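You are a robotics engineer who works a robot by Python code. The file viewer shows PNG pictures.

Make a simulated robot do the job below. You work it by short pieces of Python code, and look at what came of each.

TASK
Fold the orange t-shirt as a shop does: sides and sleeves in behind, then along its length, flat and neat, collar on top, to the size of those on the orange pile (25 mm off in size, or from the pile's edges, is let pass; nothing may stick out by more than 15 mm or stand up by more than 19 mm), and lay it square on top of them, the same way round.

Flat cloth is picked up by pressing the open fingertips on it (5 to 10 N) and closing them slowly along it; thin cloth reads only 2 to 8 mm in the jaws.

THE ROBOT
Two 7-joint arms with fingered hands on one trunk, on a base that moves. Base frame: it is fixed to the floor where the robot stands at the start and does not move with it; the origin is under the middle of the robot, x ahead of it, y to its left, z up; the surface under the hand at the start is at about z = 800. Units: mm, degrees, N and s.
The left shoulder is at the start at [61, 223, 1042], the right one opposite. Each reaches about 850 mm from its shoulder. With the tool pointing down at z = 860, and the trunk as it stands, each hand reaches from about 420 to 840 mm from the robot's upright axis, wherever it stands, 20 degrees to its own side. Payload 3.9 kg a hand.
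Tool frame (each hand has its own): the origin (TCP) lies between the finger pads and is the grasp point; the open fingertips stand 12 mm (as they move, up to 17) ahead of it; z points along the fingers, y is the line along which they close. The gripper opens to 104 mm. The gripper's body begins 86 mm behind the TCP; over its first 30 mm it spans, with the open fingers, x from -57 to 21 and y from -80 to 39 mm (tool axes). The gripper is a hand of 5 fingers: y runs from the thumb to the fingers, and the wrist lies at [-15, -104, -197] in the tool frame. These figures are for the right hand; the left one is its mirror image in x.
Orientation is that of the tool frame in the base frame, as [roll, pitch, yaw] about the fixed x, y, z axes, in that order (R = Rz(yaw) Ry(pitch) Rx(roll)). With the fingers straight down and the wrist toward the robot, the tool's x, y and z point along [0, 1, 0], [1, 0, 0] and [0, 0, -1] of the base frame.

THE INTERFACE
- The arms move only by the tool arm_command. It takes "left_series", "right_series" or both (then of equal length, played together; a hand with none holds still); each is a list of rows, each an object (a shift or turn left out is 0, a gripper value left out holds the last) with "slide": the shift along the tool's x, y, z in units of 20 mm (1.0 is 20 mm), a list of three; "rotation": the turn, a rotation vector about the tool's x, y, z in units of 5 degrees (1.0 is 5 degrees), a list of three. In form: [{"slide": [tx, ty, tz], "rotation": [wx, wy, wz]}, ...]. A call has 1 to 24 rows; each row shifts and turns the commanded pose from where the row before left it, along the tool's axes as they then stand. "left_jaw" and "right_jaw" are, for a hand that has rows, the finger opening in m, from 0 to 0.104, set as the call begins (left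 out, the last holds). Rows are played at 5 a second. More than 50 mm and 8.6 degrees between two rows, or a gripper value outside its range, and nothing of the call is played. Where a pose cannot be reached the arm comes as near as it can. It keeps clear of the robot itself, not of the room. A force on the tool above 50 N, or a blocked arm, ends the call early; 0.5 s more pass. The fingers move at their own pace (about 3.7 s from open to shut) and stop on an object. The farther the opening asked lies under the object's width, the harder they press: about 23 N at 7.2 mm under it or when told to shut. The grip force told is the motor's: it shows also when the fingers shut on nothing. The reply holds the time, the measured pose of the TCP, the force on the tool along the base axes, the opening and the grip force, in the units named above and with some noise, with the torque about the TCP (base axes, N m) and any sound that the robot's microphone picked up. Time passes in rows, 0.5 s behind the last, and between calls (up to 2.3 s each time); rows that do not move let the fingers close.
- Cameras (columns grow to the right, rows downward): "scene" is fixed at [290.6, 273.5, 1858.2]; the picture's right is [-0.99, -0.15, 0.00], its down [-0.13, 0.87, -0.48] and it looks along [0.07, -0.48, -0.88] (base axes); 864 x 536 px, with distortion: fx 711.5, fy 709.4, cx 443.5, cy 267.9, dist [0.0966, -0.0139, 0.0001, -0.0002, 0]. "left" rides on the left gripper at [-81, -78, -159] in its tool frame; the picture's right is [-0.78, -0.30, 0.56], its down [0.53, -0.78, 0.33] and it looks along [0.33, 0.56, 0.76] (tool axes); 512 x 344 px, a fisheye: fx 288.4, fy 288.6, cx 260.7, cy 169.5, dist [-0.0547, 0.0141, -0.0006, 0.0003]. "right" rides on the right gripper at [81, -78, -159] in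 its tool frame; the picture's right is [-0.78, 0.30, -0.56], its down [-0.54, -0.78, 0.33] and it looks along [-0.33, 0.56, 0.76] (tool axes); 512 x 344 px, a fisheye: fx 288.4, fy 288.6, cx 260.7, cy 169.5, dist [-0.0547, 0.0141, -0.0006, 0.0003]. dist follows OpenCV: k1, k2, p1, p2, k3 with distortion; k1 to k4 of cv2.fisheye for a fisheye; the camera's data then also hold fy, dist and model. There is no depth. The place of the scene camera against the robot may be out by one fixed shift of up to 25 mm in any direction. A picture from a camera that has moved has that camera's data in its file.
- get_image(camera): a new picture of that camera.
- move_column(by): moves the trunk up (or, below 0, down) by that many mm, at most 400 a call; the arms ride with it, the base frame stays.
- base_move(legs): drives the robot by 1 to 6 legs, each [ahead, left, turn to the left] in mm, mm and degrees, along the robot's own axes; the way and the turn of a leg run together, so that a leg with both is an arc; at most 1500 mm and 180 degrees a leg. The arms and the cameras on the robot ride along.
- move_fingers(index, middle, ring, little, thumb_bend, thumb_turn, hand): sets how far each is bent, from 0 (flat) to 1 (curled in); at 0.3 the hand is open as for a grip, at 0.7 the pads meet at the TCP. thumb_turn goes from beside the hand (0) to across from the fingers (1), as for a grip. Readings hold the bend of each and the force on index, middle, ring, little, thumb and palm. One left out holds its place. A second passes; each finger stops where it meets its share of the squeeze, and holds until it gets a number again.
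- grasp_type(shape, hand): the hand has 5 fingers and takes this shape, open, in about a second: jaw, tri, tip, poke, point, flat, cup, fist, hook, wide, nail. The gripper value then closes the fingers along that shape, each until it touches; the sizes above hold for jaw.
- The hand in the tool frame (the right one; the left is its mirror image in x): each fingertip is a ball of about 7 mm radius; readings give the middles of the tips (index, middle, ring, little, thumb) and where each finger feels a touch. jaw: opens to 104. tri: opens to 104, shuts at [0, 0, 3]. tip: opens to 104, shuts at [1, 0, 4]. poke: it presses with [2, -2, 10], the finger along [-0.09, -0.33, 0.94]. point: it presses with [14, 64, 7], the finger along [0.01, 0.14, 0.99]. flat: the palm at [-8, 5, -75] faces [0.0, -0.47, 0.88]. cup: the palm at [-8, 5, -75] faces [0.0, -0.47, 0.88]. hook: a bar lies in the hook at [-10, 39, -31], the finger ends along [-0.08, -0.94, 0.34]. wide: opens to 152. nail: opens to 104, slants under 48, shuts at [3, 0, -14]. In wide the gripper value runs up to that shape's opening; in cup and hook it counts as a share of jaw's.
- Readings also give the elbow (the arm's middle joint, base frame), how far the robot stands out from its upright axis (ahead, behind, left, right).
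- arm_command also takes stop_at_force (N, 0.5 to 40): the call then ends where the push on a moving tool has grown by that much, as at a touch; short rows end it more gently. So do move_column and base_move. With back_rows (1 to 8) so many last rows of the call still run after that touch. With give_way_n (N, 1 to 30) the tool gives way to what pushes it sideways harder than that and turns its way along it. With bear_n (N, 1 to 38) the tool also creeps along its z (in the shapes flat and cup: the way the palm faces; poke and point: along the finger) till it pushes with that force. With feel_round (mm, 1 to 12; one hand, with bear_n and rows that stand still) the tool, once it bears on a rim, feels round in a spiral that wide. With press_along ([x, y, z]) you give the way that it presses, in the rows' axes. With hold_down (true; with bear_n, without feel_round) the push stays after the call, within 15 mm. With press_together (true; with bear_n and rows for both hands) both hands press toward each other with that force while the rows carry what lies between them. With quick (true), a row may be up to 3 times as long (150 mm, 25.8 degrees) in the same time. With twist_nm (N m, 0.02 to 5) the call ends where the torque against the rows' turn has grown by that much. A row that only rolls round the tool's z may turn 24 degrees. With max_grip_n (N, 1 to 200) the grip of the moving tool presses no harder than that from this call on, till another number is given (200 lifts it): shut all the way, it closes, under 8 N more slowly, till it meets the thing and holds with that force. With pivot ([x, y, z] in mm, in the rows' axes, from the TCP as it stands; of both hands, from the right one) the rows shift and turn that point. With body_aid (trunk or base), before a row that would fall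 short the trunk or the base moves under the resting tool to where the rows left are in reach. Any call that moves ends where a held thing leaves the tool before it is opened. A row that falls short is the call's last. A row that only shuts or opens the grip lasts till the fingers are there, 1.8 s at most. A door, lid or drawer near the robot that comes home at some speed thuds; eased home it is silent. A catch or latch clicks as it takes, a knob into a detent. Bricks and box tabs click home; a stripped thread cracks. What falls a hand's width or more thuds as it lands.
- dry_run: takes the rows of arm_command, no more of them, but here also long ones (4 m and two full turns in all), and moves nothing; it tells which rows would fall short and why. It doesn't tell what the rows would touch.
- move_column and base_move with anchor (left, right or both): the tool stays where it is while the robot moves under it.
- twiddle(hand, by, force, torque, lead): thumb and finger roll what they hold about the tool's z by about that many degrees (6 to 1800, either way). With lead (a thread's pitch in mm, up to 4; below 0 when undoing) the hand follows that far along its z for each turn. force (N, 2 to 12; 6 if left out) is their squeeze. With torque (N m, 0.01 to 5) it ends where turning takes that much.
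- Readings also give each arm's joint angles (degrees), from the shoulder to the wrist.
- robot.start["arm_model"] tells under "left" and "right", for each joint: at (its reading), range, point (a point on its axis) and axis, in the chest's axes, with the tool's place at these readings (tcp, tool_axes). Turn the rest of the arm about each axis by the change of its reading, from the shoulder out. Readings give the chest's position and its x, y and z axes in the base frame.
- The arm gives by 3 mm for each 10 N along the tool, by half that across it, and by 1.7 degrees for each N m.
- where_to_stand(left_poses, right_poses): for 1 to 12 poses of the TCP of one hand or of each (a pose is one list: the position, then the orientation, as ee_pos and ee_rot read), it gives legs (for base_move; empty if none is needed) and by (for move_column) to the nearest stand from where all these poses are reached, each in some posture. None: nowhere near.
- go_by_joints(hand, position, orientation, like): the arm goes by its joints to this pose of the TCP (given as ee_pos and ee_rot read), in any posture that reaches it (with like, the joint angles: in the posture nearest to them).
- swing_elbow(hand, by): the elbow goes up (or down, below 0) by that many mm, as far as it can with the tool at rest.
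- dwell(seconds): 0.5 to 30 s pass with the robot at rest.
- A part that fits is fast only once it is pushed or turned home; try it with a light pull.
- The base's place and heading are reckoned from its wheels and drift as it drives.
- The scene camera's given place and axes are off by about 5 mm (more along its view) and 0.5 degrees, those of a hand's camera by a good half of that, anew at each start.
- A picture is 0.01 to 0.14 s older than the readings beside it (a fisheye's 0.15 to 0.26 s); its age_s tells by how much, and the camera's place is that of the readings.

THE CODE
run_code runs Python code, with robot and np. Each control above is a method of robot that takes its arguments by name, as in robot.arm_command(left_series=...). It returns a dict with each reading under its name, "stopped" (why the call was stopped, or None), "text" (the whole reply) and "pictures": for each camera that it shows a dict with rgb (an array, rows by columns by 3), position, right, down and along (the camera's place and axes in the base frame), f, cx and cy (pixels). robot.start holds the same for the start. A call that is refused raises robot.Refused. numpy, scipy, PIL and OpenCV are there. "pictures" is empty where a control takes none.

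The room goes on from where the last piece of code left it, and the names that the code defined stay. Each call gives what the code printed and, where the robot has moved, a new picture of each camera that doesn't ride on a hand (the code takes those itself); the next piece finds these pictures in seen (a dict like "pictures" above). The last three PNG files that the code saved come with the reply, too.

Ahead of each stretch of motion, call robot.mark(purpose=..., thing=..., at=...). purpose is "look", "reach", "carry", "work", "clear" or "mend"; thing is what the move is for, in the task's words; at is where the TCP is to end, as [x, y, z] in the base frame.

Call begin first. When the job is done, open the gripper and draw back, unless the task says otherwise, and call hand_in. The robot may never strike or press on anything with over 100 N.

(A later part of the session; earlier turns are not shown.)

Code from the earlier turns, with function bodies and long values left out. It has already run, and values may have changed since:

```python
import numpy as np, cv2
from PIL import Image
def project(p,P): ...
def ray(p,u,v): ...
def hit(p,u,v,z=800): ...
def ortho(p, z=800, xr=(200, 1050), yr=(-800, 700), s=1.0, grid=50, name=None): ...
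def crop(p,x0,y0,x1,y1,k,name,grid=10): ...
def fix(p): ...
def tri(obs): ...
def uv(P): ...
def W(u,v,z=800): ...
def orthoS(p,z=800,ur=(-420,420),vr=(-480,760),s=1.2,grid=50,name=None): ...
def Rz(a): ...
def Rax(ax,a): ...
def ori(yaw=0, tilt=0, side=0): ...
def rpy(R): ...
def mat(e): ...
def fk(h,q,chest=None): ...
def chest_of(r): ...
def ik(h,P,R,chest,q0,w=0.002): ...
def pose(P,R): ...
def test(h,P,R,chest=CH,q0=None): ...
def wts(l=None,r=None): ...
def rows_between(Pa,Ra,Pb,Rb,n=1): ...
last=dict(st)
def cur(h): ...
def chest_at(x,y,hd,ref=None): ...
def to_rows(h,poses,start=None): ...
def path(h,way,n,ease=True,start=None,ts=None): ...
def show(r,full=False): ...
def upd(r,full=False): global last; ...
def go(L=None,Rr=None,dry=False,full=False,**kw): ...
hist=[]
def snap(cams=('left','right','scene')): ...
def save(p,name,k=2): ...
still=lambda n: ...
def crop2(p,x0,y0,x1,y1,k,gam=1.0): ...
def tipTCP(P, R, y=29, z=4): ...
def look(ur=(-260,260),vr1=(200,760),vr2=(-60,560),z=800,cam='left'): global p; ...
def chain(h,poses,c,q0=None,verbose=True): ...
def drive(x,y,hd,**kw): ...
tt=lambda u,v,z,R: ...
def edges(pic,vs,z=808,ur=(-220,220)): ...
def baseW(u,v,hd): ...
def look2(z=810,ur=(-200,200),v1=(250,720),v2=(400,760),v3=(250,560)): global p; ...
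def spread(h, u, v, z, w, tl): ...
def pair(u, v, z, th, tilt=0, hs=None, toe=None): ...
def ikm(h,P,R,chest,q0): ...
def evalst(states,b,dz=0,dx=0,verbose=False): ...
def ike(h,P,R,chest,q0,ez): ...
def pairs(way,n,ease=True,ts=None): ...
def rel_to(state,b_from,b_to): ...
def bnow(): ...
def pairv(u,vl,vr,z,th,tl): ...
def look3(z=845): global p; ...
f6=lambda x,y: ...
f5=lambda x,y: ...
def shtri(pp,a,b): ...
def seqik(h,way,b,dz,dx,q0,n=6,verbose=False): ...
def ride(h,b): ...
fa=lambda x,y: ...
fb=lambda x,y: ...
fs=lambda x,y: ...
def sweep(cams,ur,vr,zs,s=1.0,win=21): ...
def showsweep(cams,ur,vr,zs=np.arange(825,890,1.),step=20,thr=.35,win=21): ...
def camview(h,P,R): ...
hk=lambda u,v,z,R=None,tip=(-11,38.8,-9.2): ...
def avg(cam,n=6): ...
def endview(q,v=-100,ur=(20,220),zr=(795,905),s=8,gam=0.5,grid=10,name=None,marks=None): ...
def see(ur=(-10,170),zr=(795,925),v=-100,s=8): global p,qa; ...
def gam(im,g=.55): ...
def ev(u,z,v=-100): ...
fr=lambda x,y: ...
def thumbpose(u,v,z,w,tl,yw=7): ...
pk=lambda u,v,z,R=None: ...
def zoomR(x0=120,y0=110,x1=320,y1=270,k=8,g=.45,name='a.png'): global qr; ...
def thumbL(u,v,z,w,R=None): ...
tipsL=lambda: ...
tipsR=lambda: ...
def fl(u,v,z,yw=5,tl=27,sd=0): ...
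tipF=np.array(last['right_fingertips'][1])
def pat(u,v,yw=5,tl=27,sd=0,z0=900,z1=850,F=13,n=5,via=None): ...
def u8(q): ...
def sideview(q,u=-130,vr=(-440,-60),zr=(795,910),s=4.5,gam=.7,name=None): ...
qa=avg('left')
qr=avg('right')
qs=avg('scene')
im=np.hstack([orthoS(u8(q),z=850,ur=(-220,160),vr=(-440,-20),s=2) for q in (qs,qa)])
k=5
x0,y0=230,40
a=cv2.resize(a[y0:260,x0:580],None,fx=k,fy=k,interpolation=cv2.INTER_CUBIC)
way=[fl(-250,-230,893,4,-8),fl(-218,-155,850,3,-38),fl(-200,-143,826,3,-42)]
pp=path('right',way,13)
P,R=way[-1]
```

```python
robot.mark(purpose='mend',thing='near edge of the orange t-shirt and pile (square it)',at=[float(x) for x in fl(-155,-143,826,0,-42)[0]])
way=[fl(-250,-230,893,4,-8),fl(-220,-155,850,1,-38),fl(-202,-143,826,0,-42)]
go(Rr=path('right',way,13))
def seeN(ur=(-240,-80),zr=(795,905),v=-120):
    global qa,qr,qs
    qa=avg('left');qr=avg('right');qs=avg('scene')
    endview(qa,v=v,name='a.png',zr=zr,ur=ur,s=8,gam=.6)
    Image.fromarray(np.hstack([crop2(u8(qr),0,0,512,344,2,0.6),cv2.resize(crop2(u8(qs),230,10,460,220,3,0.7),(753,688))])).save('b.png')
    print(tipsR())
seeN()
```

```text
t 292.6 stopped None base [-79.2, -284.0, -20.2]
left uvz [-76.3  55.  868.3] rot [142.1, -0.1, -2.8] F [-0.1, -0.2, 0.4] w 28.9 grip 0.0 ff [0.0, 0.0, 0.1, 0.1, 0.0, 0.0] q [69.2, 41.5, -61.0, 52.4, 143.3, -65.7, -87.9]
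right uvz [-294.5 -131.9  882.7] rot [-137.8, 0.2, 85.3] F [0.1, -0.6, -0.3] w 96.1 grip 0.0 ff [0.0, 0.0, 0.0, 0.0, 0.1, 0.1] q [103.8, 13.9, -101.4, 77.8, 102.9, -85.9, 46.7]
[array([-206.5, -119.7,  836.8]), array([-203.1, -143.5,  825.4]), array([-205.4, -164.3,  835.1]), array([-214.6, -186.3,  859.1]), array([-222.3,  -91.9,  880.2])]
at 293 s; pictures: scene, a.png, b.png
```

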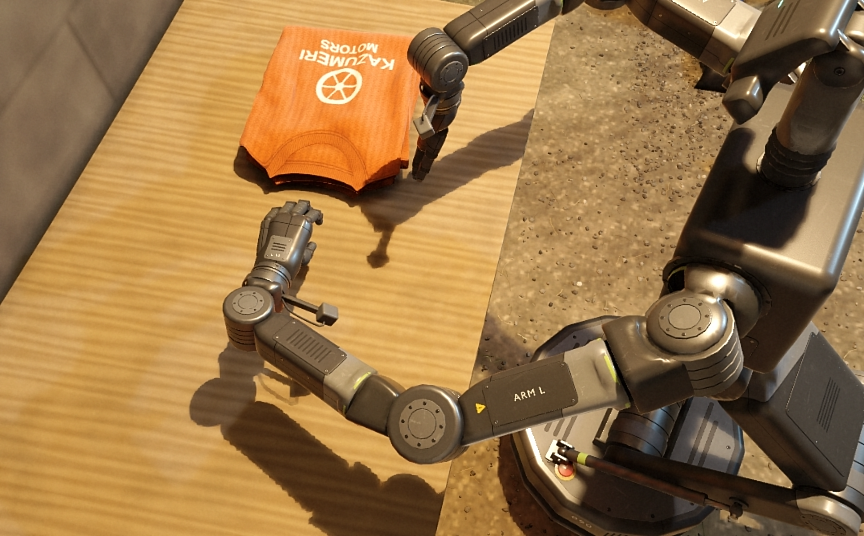

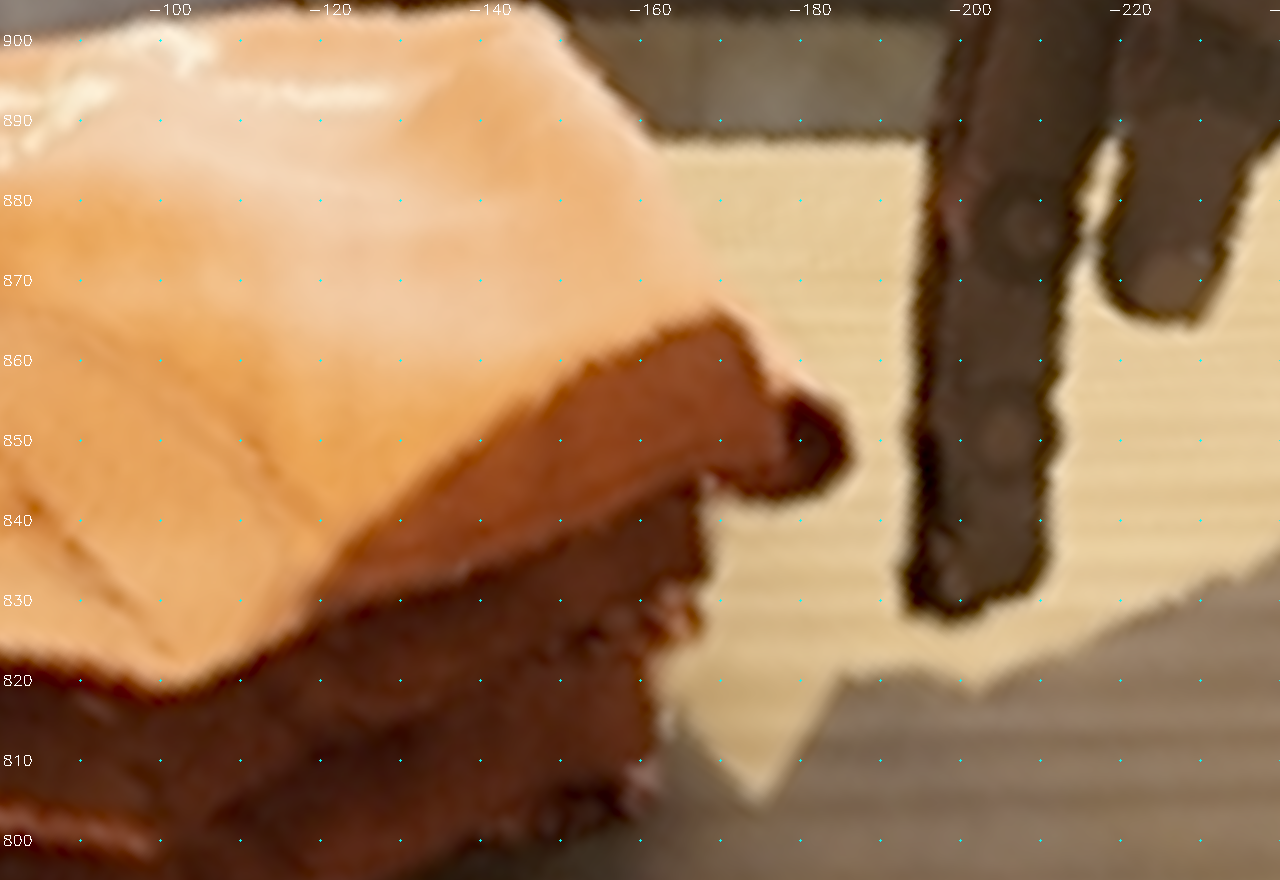

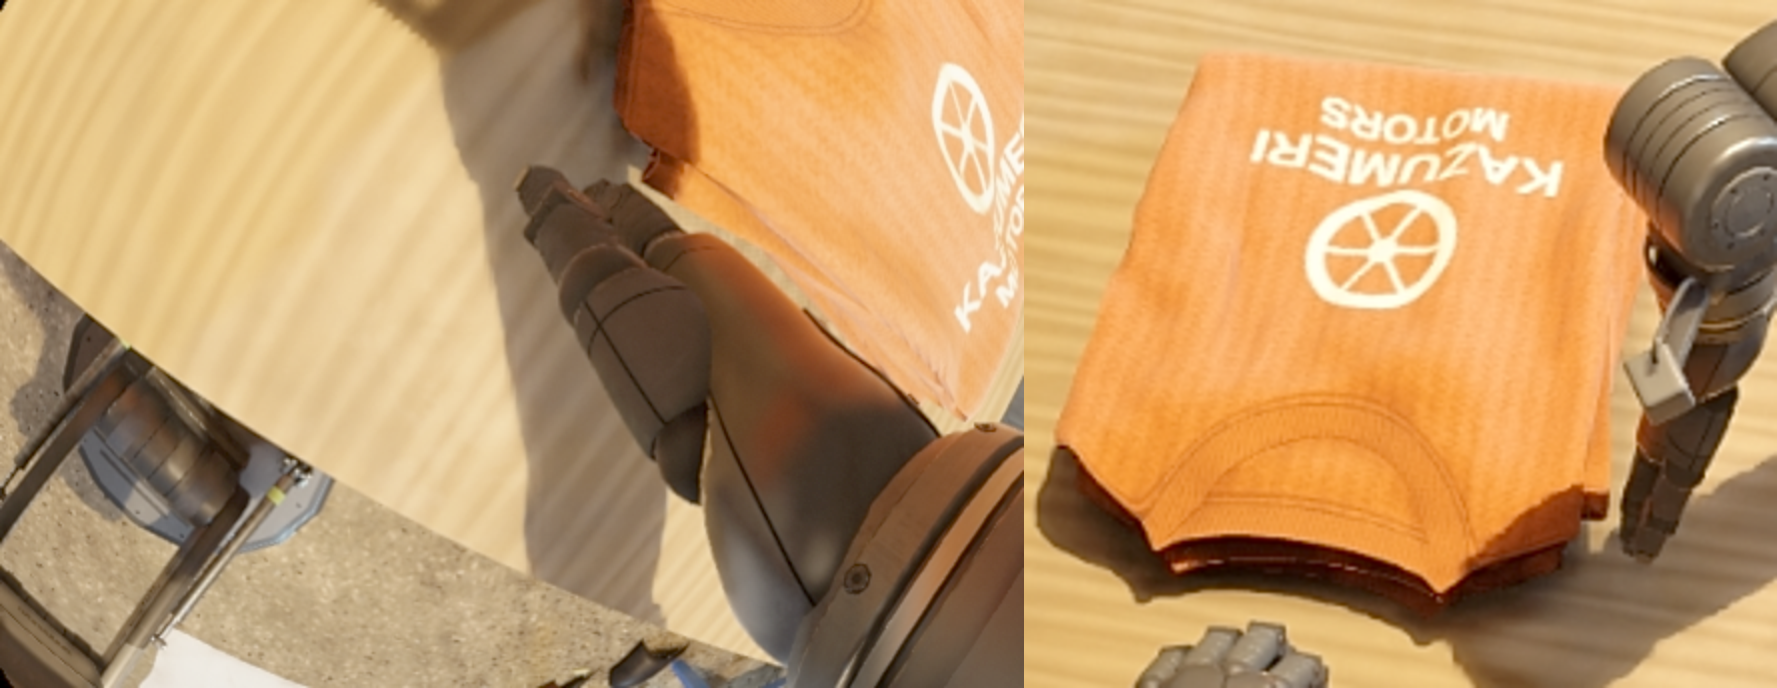

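```python
go(Rr=path('right',[fl(-176,-143,826,0,-42)],6,ease=False),stop_at_force=8)
seeN()
```

```text
t 294.3 stopped None base [-79.2, -284.0, -20.3]
left uvz [-76.2  55.1 868.1] rot [142.1, -0.1, -2.8] F [-0.1, -0.3, 0.4] w 28.9 grip 0.0 ff [0.0, 0.0, 0.0, 0.0, 0.1, 0.0] q [69.2, 41.4, -61.0, 52.3, 143.3, -65.8, -88.0]
right uvz [-267.9 -133.2  882.7] rot [-138.2, 0.1, 84.8] F [-0.8, -0.6, 0.3] w 96.1 grip 0.1 ff [0.0, 1.0, 0.0, 0.1, 0.0, 0.0] q [102.7, 10.7, -100.8, 69.6, 102.5, -86.8, 42.5]
[array([-179.5, -121.6,  837.5]), array([-178.2, -144.5,  826.8]), array([-178.8, -166.2,  835.6]), array([-188.4, -188.2,  859.6]), array([-195.4,  -93.8,  880.7])]
at 294 s; pictures: scene, a.png, b.png
```

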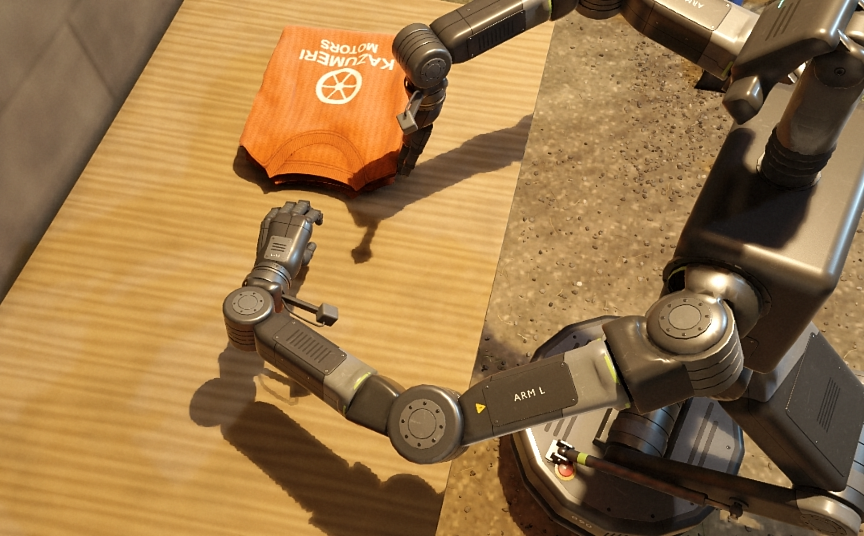

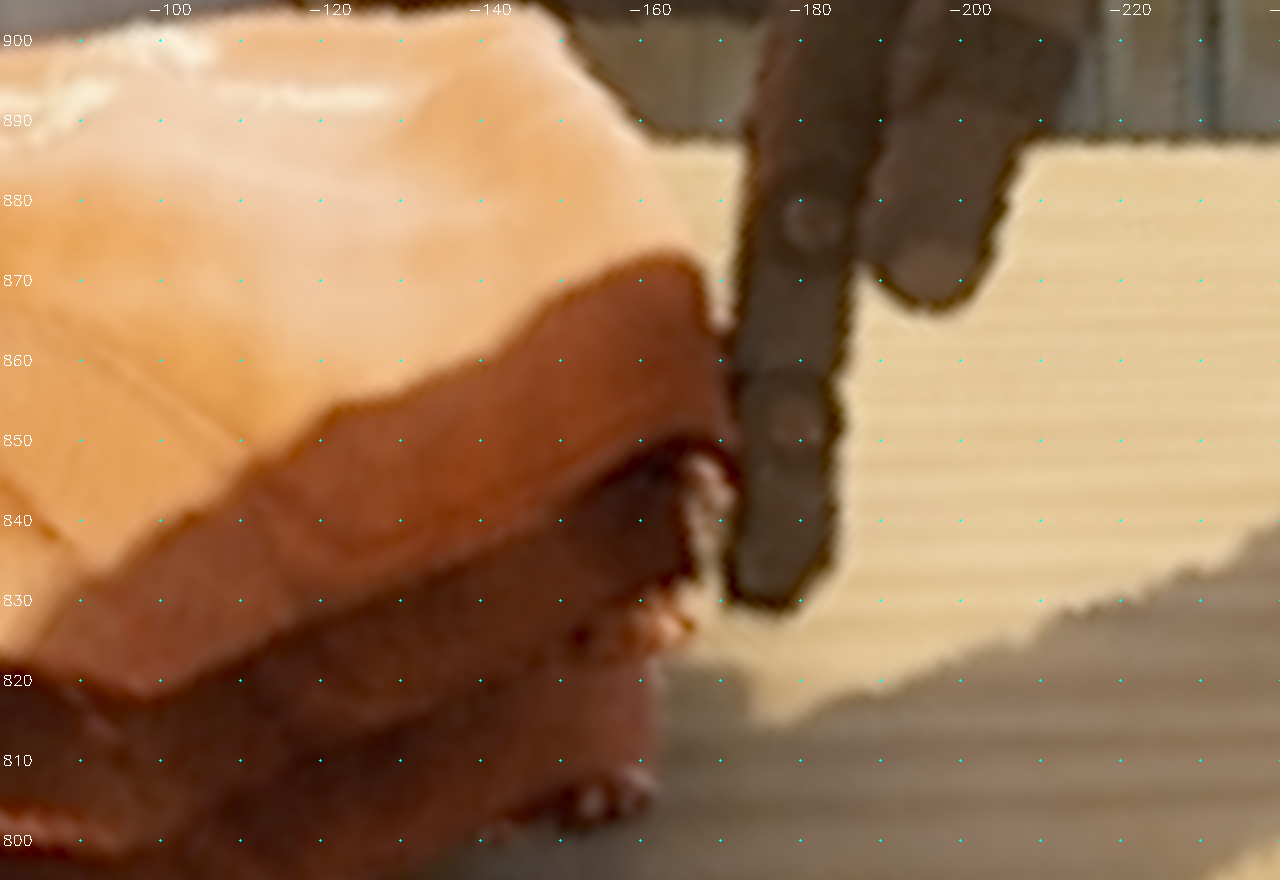

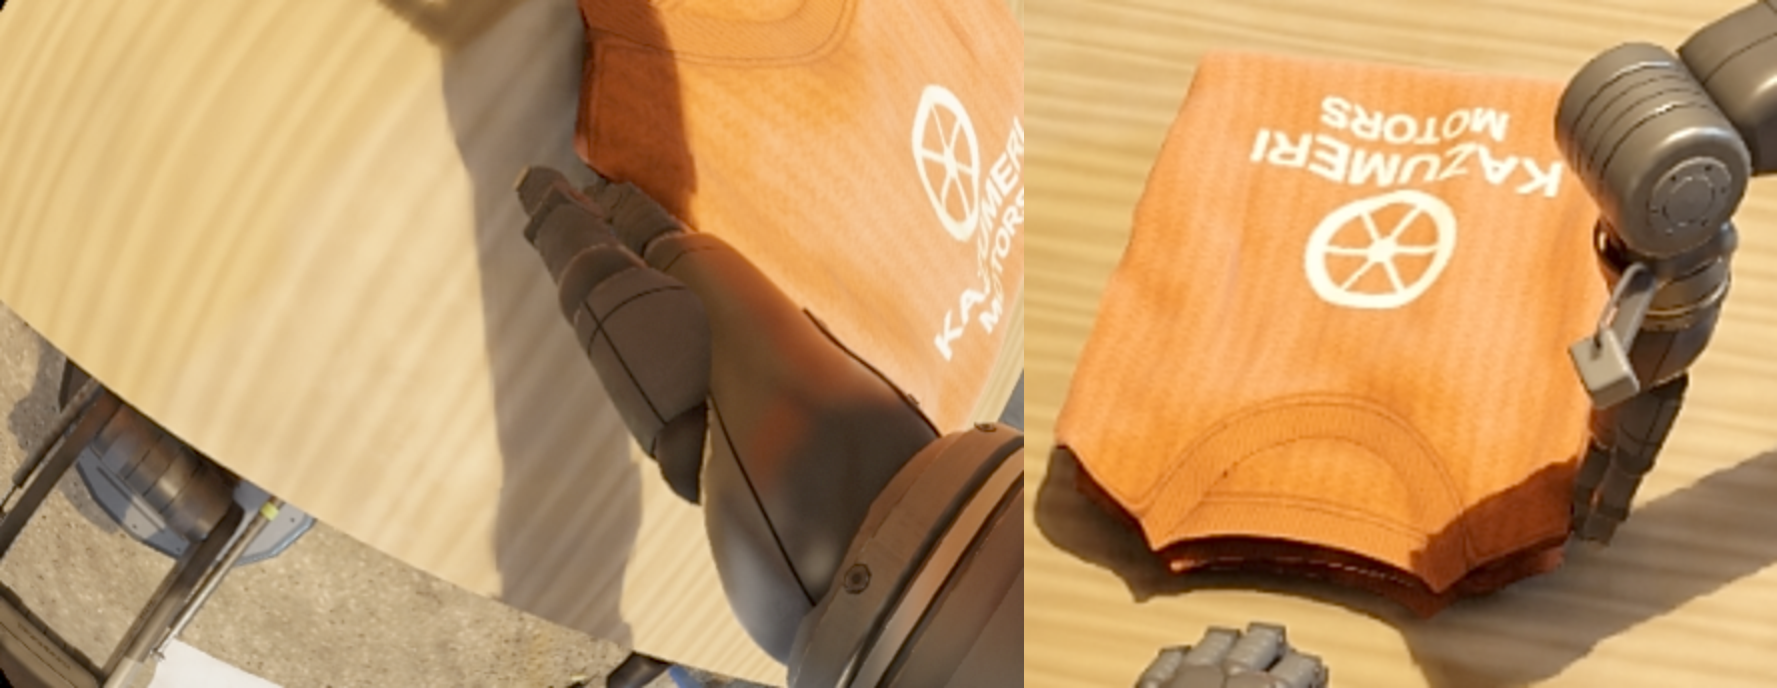

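```python
go(Rr=path('right',[fl(-156,-143,826,-1,-42)],6,ease=False),stop_at_force=9)
seeN()
def cmp0(q,z=820,name='c.png'):
    a=orthoS(u8(hist[0]['scene']),z=z,ur=(-200,170),vr=(-450,0),s=2);b=orthoS(u8(q),z=z,ur=(-200,170),vr=(-450,0),s=2)
    a=(255*(a/255.)**.6).astype(np.uint8);b=(255*(b/255.)**.6).astype(np.uint8)
    Image.fromarray(np.hstack([a,b])).save(name)
cmp0(qs)
```

```text
t 296.1 stopped None base [-79.2, -284.0, -20.2]
left uvz [-76.3  55.  868.2] rot [142.1, -0.1, -2.8] F [-0.1, -0.1, 0.4] w 28.9 grip 0.0 ff [0.0, 0.0, 0.0, 0.1, 0.0, 0.0] q [69.2, 41.4, -61.0, 52.4, 143.3, -65.7, -87.9]
right uvz [-248.4 -131.7  882. ] rot [-137.8, -0.4, 84.4] F [-1.3, 0.3, 0.3] w 96.1 grip 0.0 ff [0.1, 0.8, 0.0, 0.0, 0.0, 0.0] q [101.6, 7.5, -100.2, 61.9, 102.8, -87.9, 38.6]
[array([-160.2, -120.4,  836.3]), array([-161.2, -142.8,  823.7]), array([-160.9, -165.3,  834.2]), array([-169.4, -187.1,  857.8]), array([-175.5,  -92.8,  879.9])]
at 296 s; pictures: scene, a.png, b.png, c.png
```

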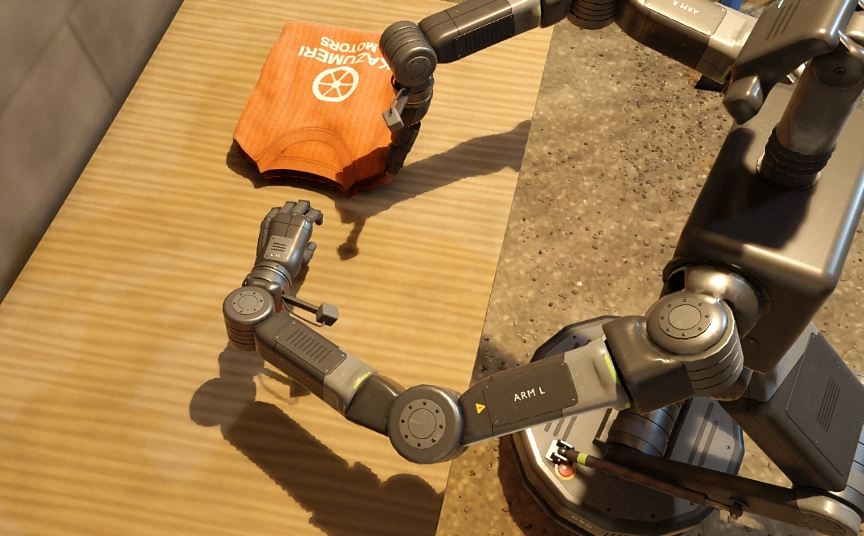

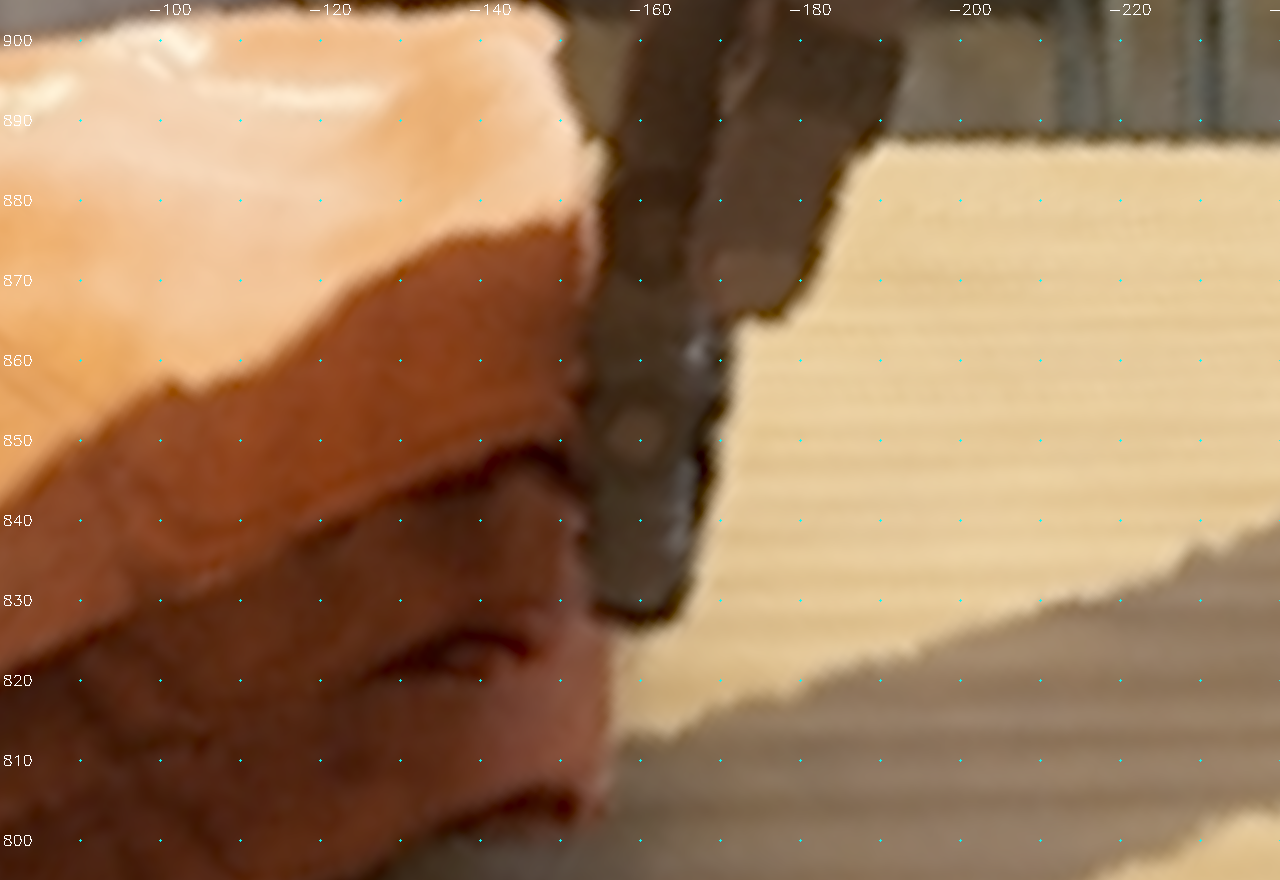

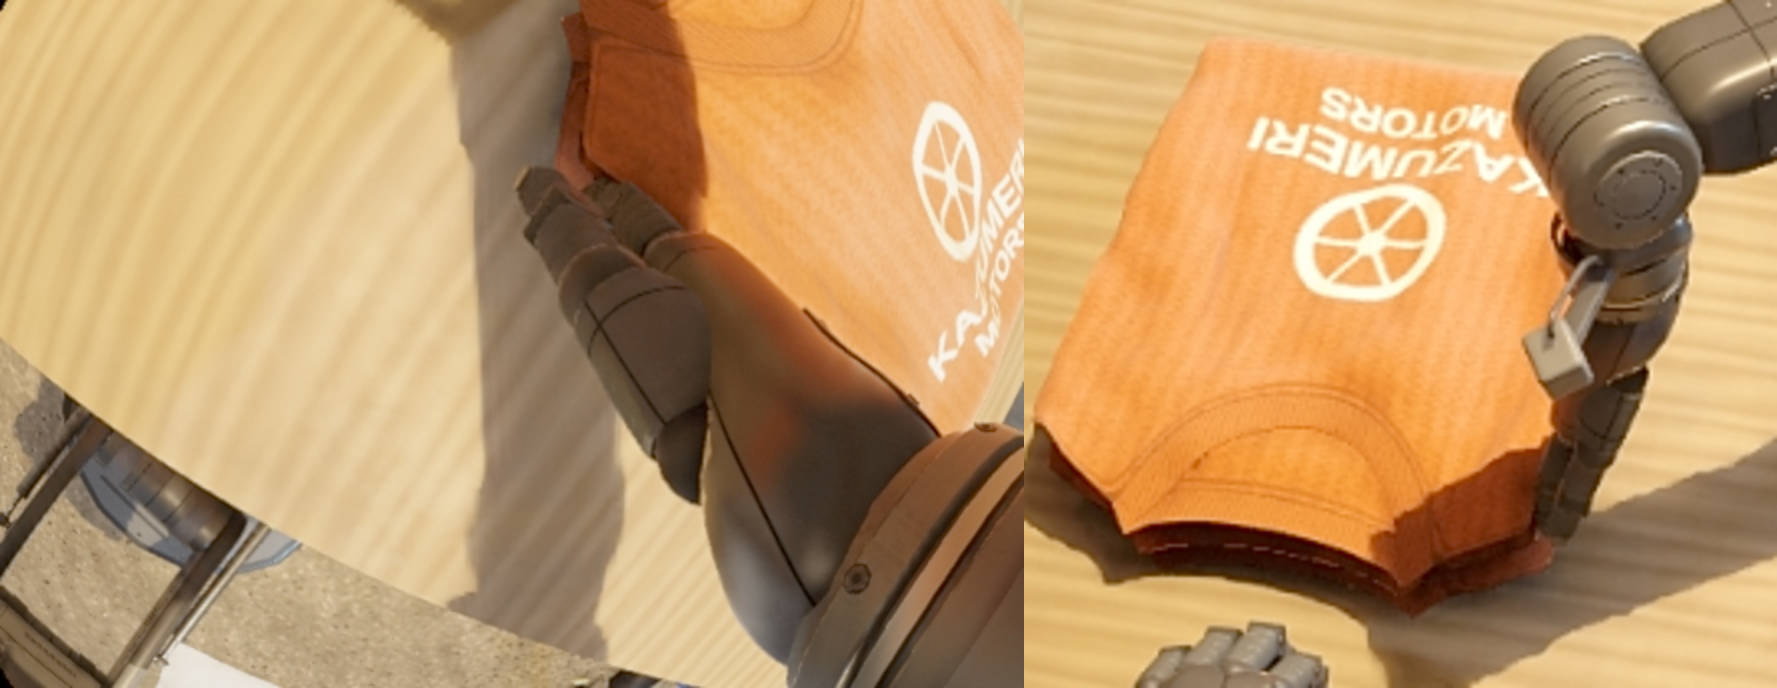

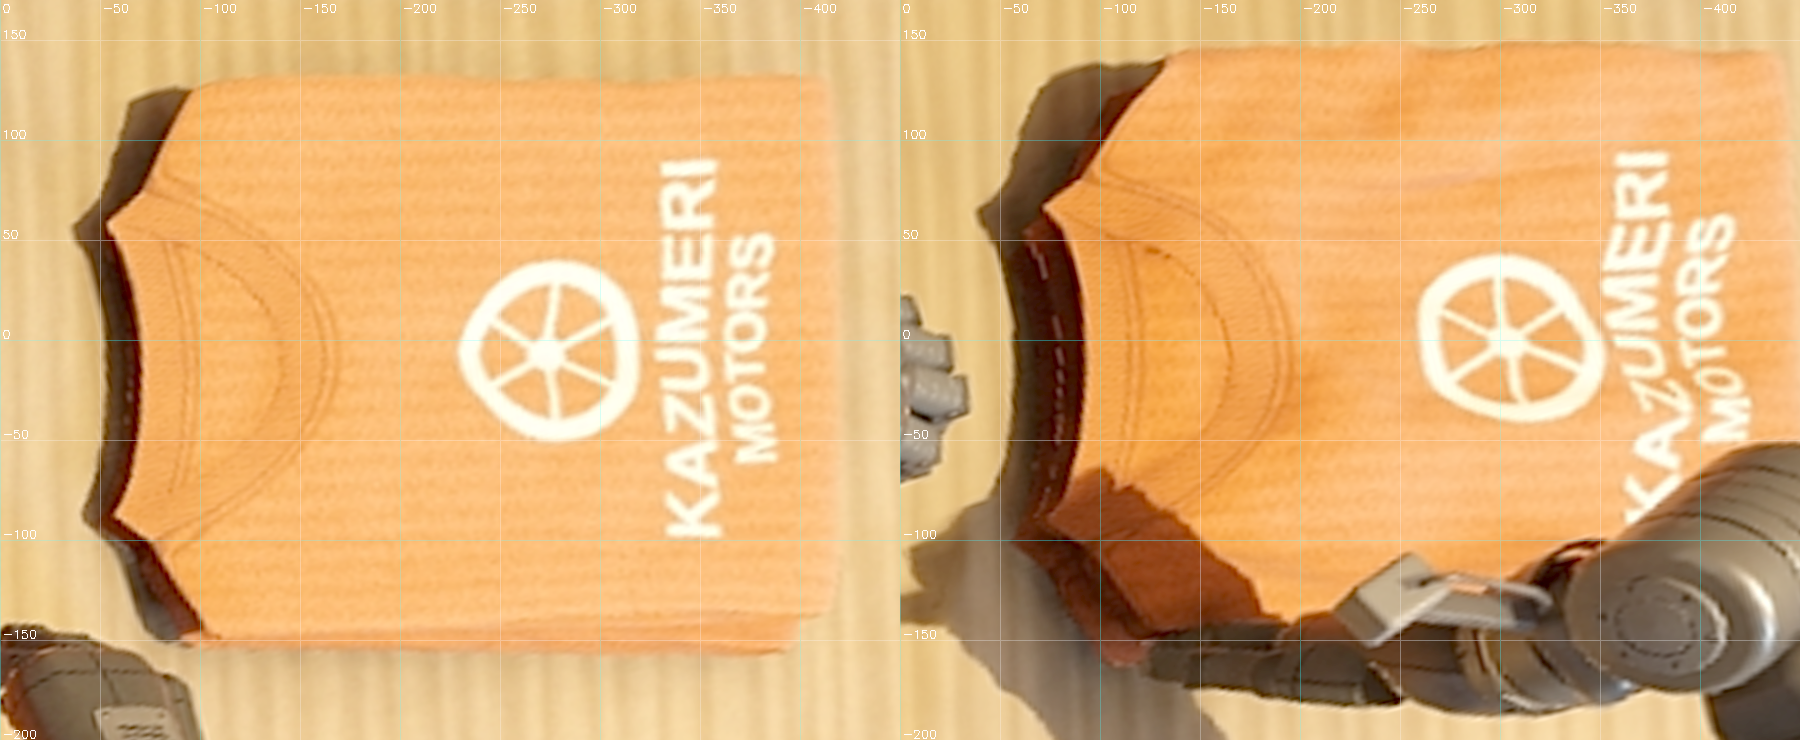

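```python
qs=avg('scene',10)
def og(q,z,ur,vr,s,g=.5):
    a=orthoS(u8(q),z=z,ur=ur,vr=vr,s=s,grid=20);return (255*(a/255.)**g).astype(np.uint8)
Image.fromarray(np.hstack([og(hist[0]['scene'],830,(-180,150),(-150,-20),4),og(qs,830,(-180,150),(-150,-20),4)])).save('a.png')
qa=avg('left',8)
endview(qa,v=-90,name='b.png',zr=(790,900),ur=(-200,0),s=8,gam=.45)
```

```text
at 296 s; pictures: a.png, b.png
```

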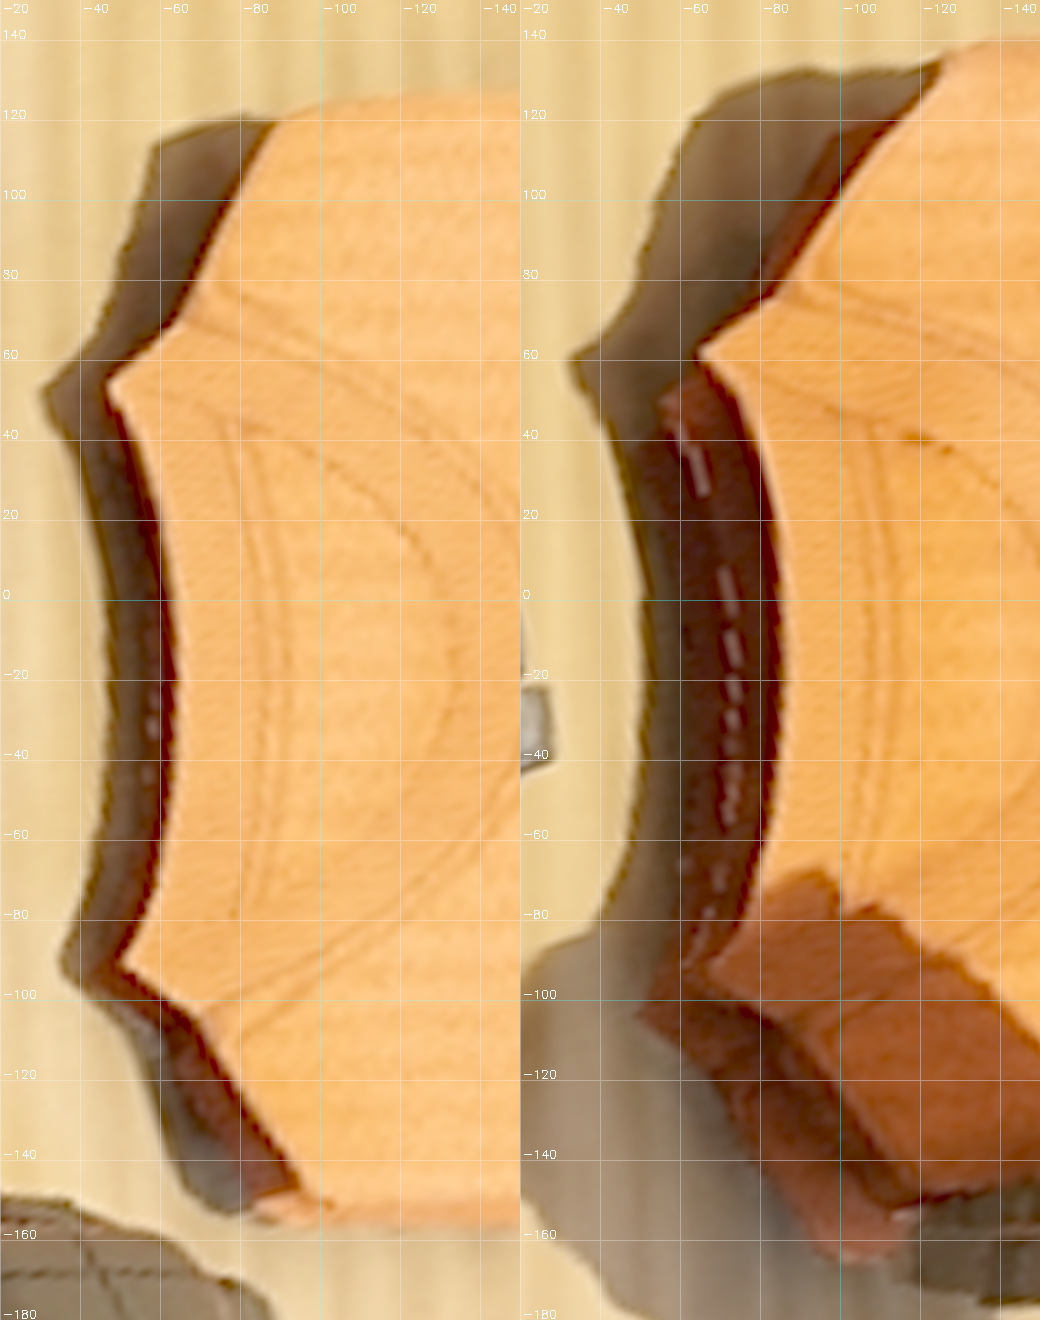

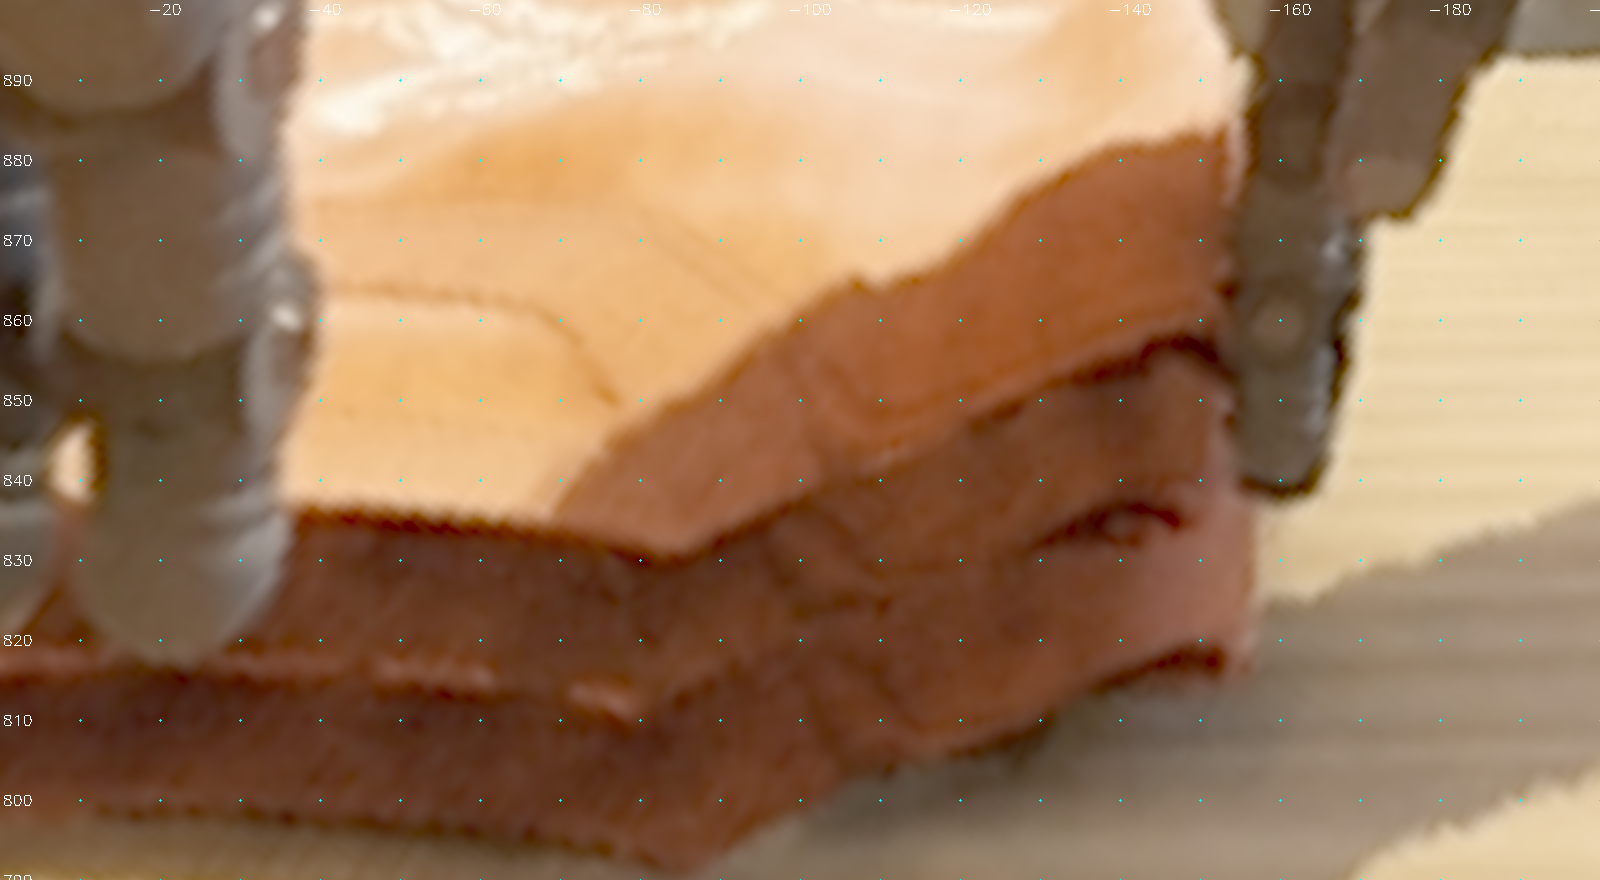

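```python
way=[fl(-185,-143,828,0,-42),fl(-215,-150,880,2,-22),fl(-200,-160,925,4,10)]
pp=path('right',way,10)
go(Rr=pp,dry=True)
robot.mark(purpose='reach',thing='orange t-shirt (hump behind the collar)',at=[float(x) for x in fl(-25,-165,900,5,28)[0]])
go(Rr=pp)
seeN(ur=(-220,-60))
```

```text
every row is in reach
right fingertips at the last pose, as now bent (base frame): [[427.0, -480.0, 929.0], [436.0, -502.0, 922.0], [427.0, -525.0, 929.0], [403.0, -546.0, 937.0], [384.0, -451.0, 944.0]]
Traceback (most recent call last):
  File "code131", line 5, in <module>
    go(Rr=pp)
    ~~^^^^^^^
  File "code8", line 40, in go
    return upd(robot.arm_command(**kw),full)
               ~~~~~~~~~~~~~~~~~^^^^^^
Refused: row 7 steps farther than a row can; nothing moved
at 296 s; pictures: scene
```

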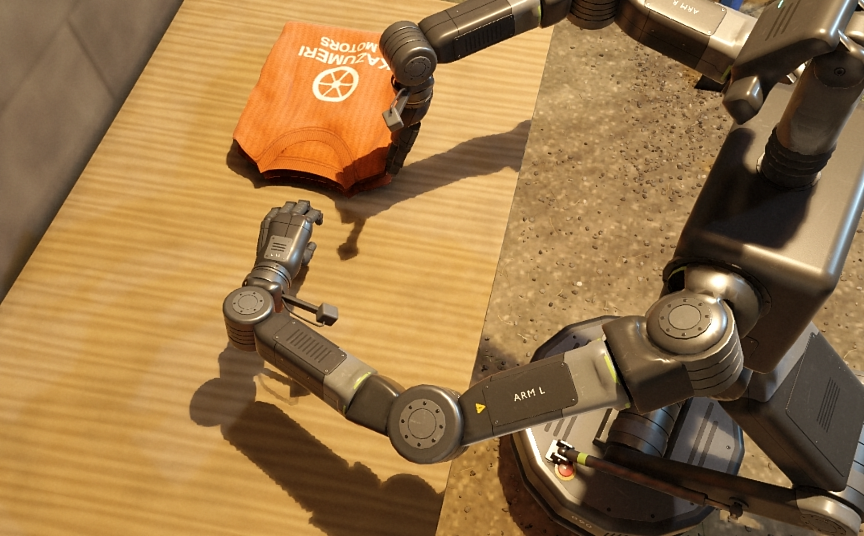

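```python
pp=path('right',way,13)
print([uv(P+R@tipF).round() for P,R in pp])
go(Rr=pp)
seeN(ur=(-220,-60))
```

```text
[array([-167., -142.,  826.]), array([-179., -143.,  827.]), array([-188., -143.,  832.]), array([-197., -144.,  842.]), array([-206., -146.,  854.]), array([-213., -148.,  868.]), array([-215., -150.,  879.]), array([-213., -151.,  891.]), array([-211., -153.,  902.]), array([-209., -155.,  911.]), array([-206., -157.,  917.]), array([-203., -159.,  922.]), array([-200., -160.,  925.])]
t 299.2 stopped None base [-79.2, -284.0, -20.2]
left uvz [-76.2  54.7 868.2] rot [142.1, -0.1, -2.8] F [-0.3, -0.3, 0.4] w 28.9 grip 0.0 ff [0.0, 0.0, 0.0, 0.0, 0.1, 0.0] q [69.4, 41.5, -60.9, 52.4, 143.3, -65.8, -87.8]
right uvz [-301.1 -157.   887. ] rot [169.7, 0.2, 88.8] F [-0.1, 0.1, -0.2] w 96.1 grip 0.0 ff [0.0, 0.0, 0.0, 0.0, 0.1, 0.0] q [105.8, 36.6, -107.7, 127.2, 39.6, -66.4, 87.5]
[array([-212.1, -139. ,  928.9]), array([-202. , -160. ,  920.2]), array([-208. , -183.8,  927.9]), array([-230.3, -207. ,  935.9]), array([-257.8, -114.1,  942.8])]
at 299 s; pictures: scene, a.png, b.png
```

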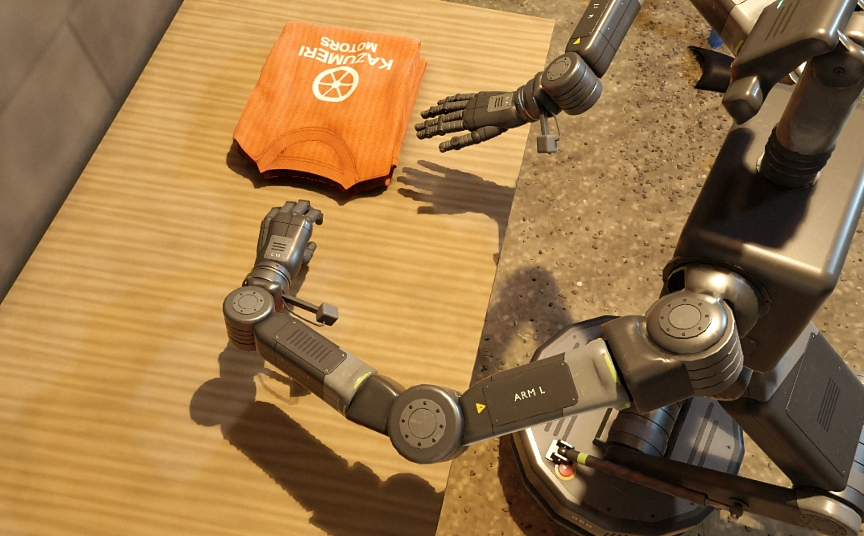

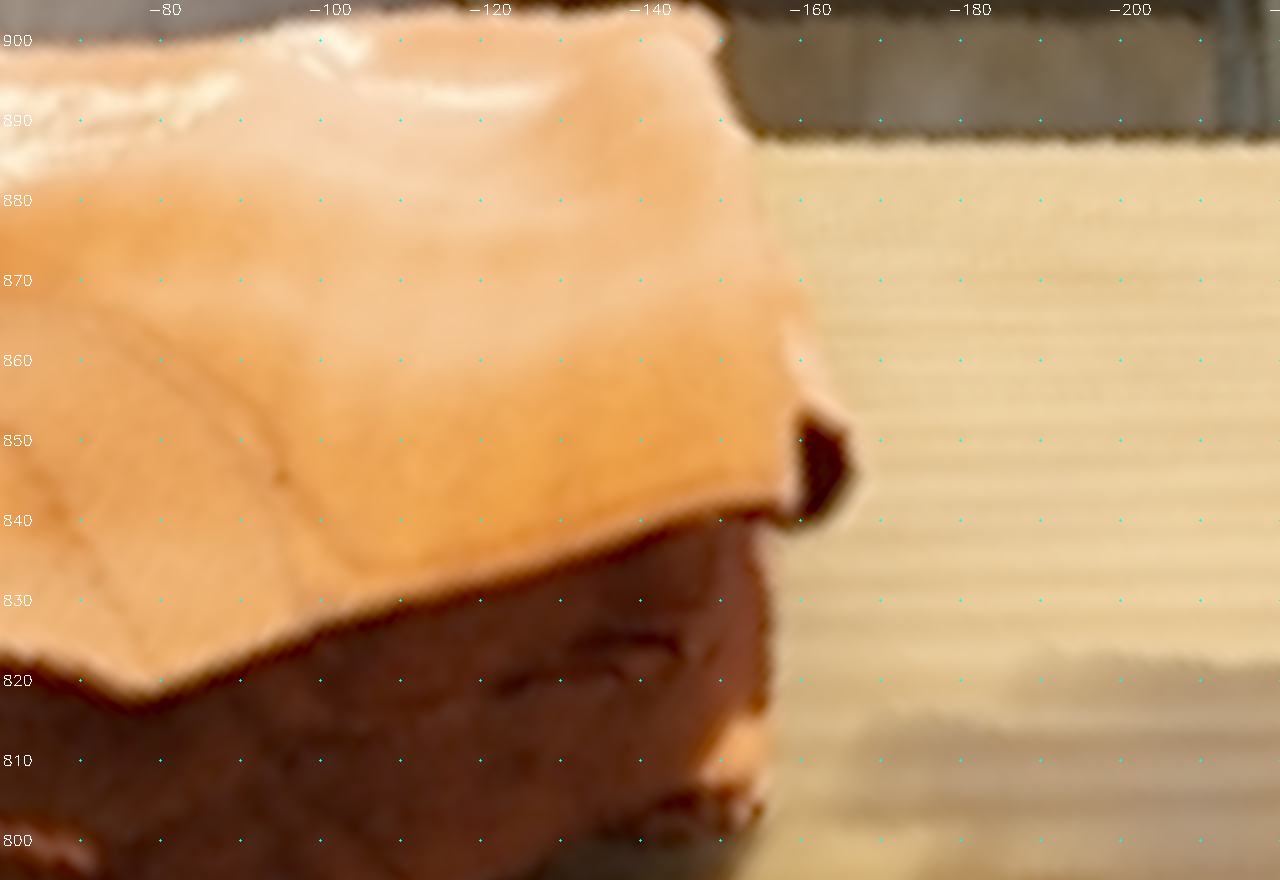

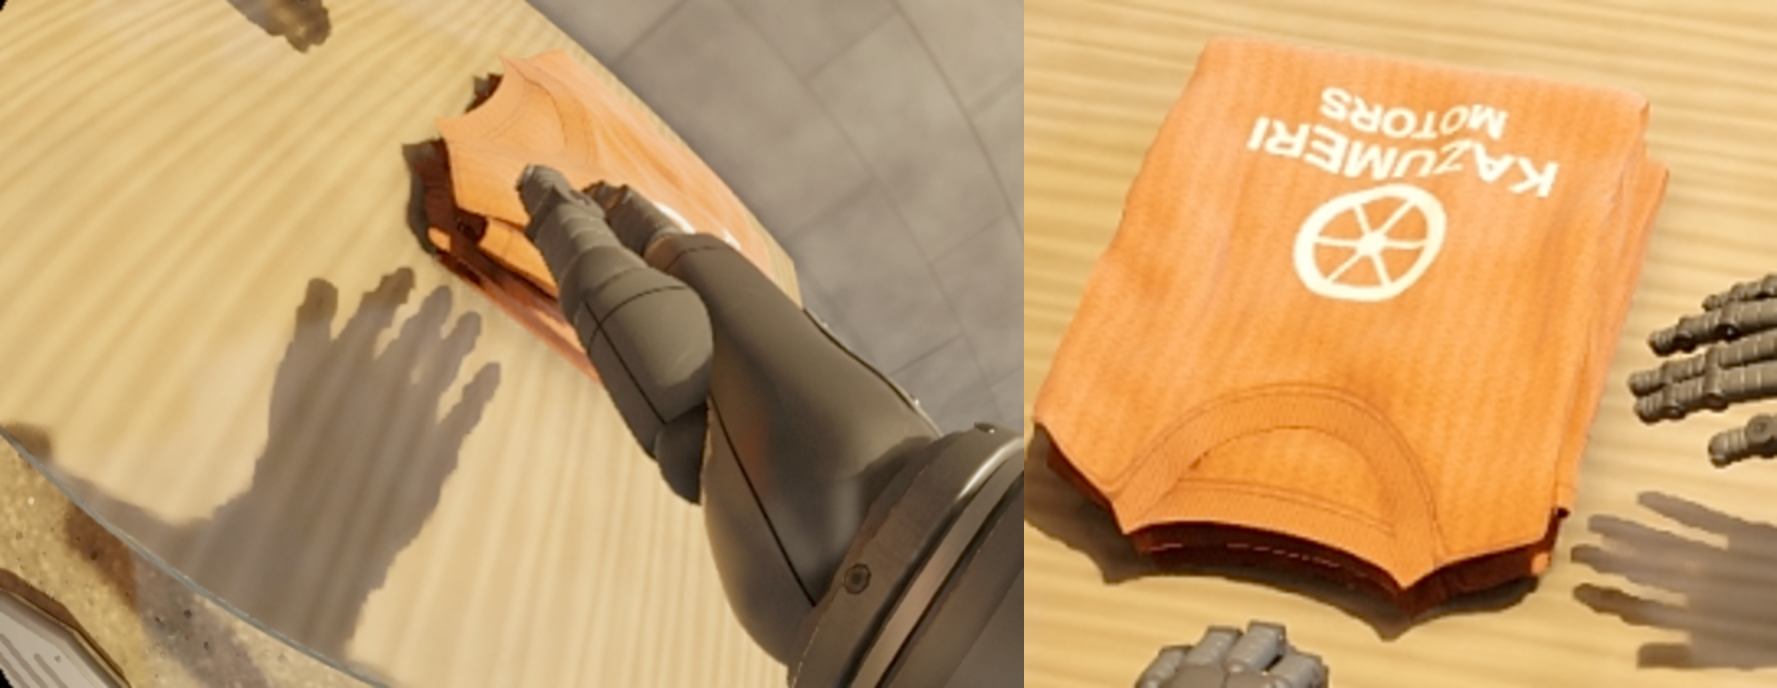

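```python
qs=avg('scene',12)
a=orthoS(u8(hist[0]['scene']),z=832,ur=(-190,150),vr=(-440,-30),s=2.3,grid=20);b=orthoS(u8(qs),z=855,ur=(-190,150),vr=(-440,-30),s=2.3,grid=20)
Image.fromarray(np.hstack([a,b])).save('a.png')
def edges(q,z,vs):
    im=orthoS(u8(q),z=z,ur=(-200,160),vr=(-450,-20),s=4,grid=0).astype(float)
    r=im[...,1]/(im[...,0]+1);m=(r<0.66)&(im[...,0]>150)
    out=[]
    for v in vs:
        c=int((-20-v)*4);idx=np.where(m[:,c])[0]
        out.append((v,160-idx[0]/4,160-idx[-1]/4) if len(idx) else (v,0,0))
    return np.array(out)
vs=range(-100,-420,-20)
print(np.hstack([edges(hist[0]['scene'],828,vs),edges(qs,855,vs)]))
qr=avg('right',8)
Image.fromarray(crop2(u8(qr),180,10,420,210,6,0.7)).save('b.png')
```

```text
[[-100.    125.   -156.5  -100.    108.5  -164.  ]
 [-120.    127.25 -157.25 -120.    126.75 -173.75]
 [-140.    128.25 -157.5  -140.    127.25 -171.5 ]
 [-160.    128.5  -156.75 -160.    128.25 -170.75]
 [-180.    127.75 -157.25 -180.    127.5  -170.5 ]
 [-200.    128.25 -157.5  -200.    129.25 -170.25]
 [-220.    127.75 -157.5  -220.    129.25 -169.5 ]
 [-240.    126.25 -157.75 -240.    127.   -168.75]
 [-260.    126.   -158.   -260.    127.75 -169.  ]
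 [-280.    125.75 -158.5  -280.    130.25 -169.  ]
 [-300.    125.   -159.25 -300.    129.75 -168.  ]
 [-320.    124.75 -158.75 -320.    129.   -167.25]
 [-340.    126.75 -158.75 -340.    128.   -167.5 ]
 [-360.    127.5  -159.75 -360.    125.   -167.25]
 [-380.    128.25 -158.25 -380.    125.   -148.5 ]
 [-400.    125.75 -123.   -400.    122.   -144.5 ]]
at 299 s; pictures: a.png, b.png
```

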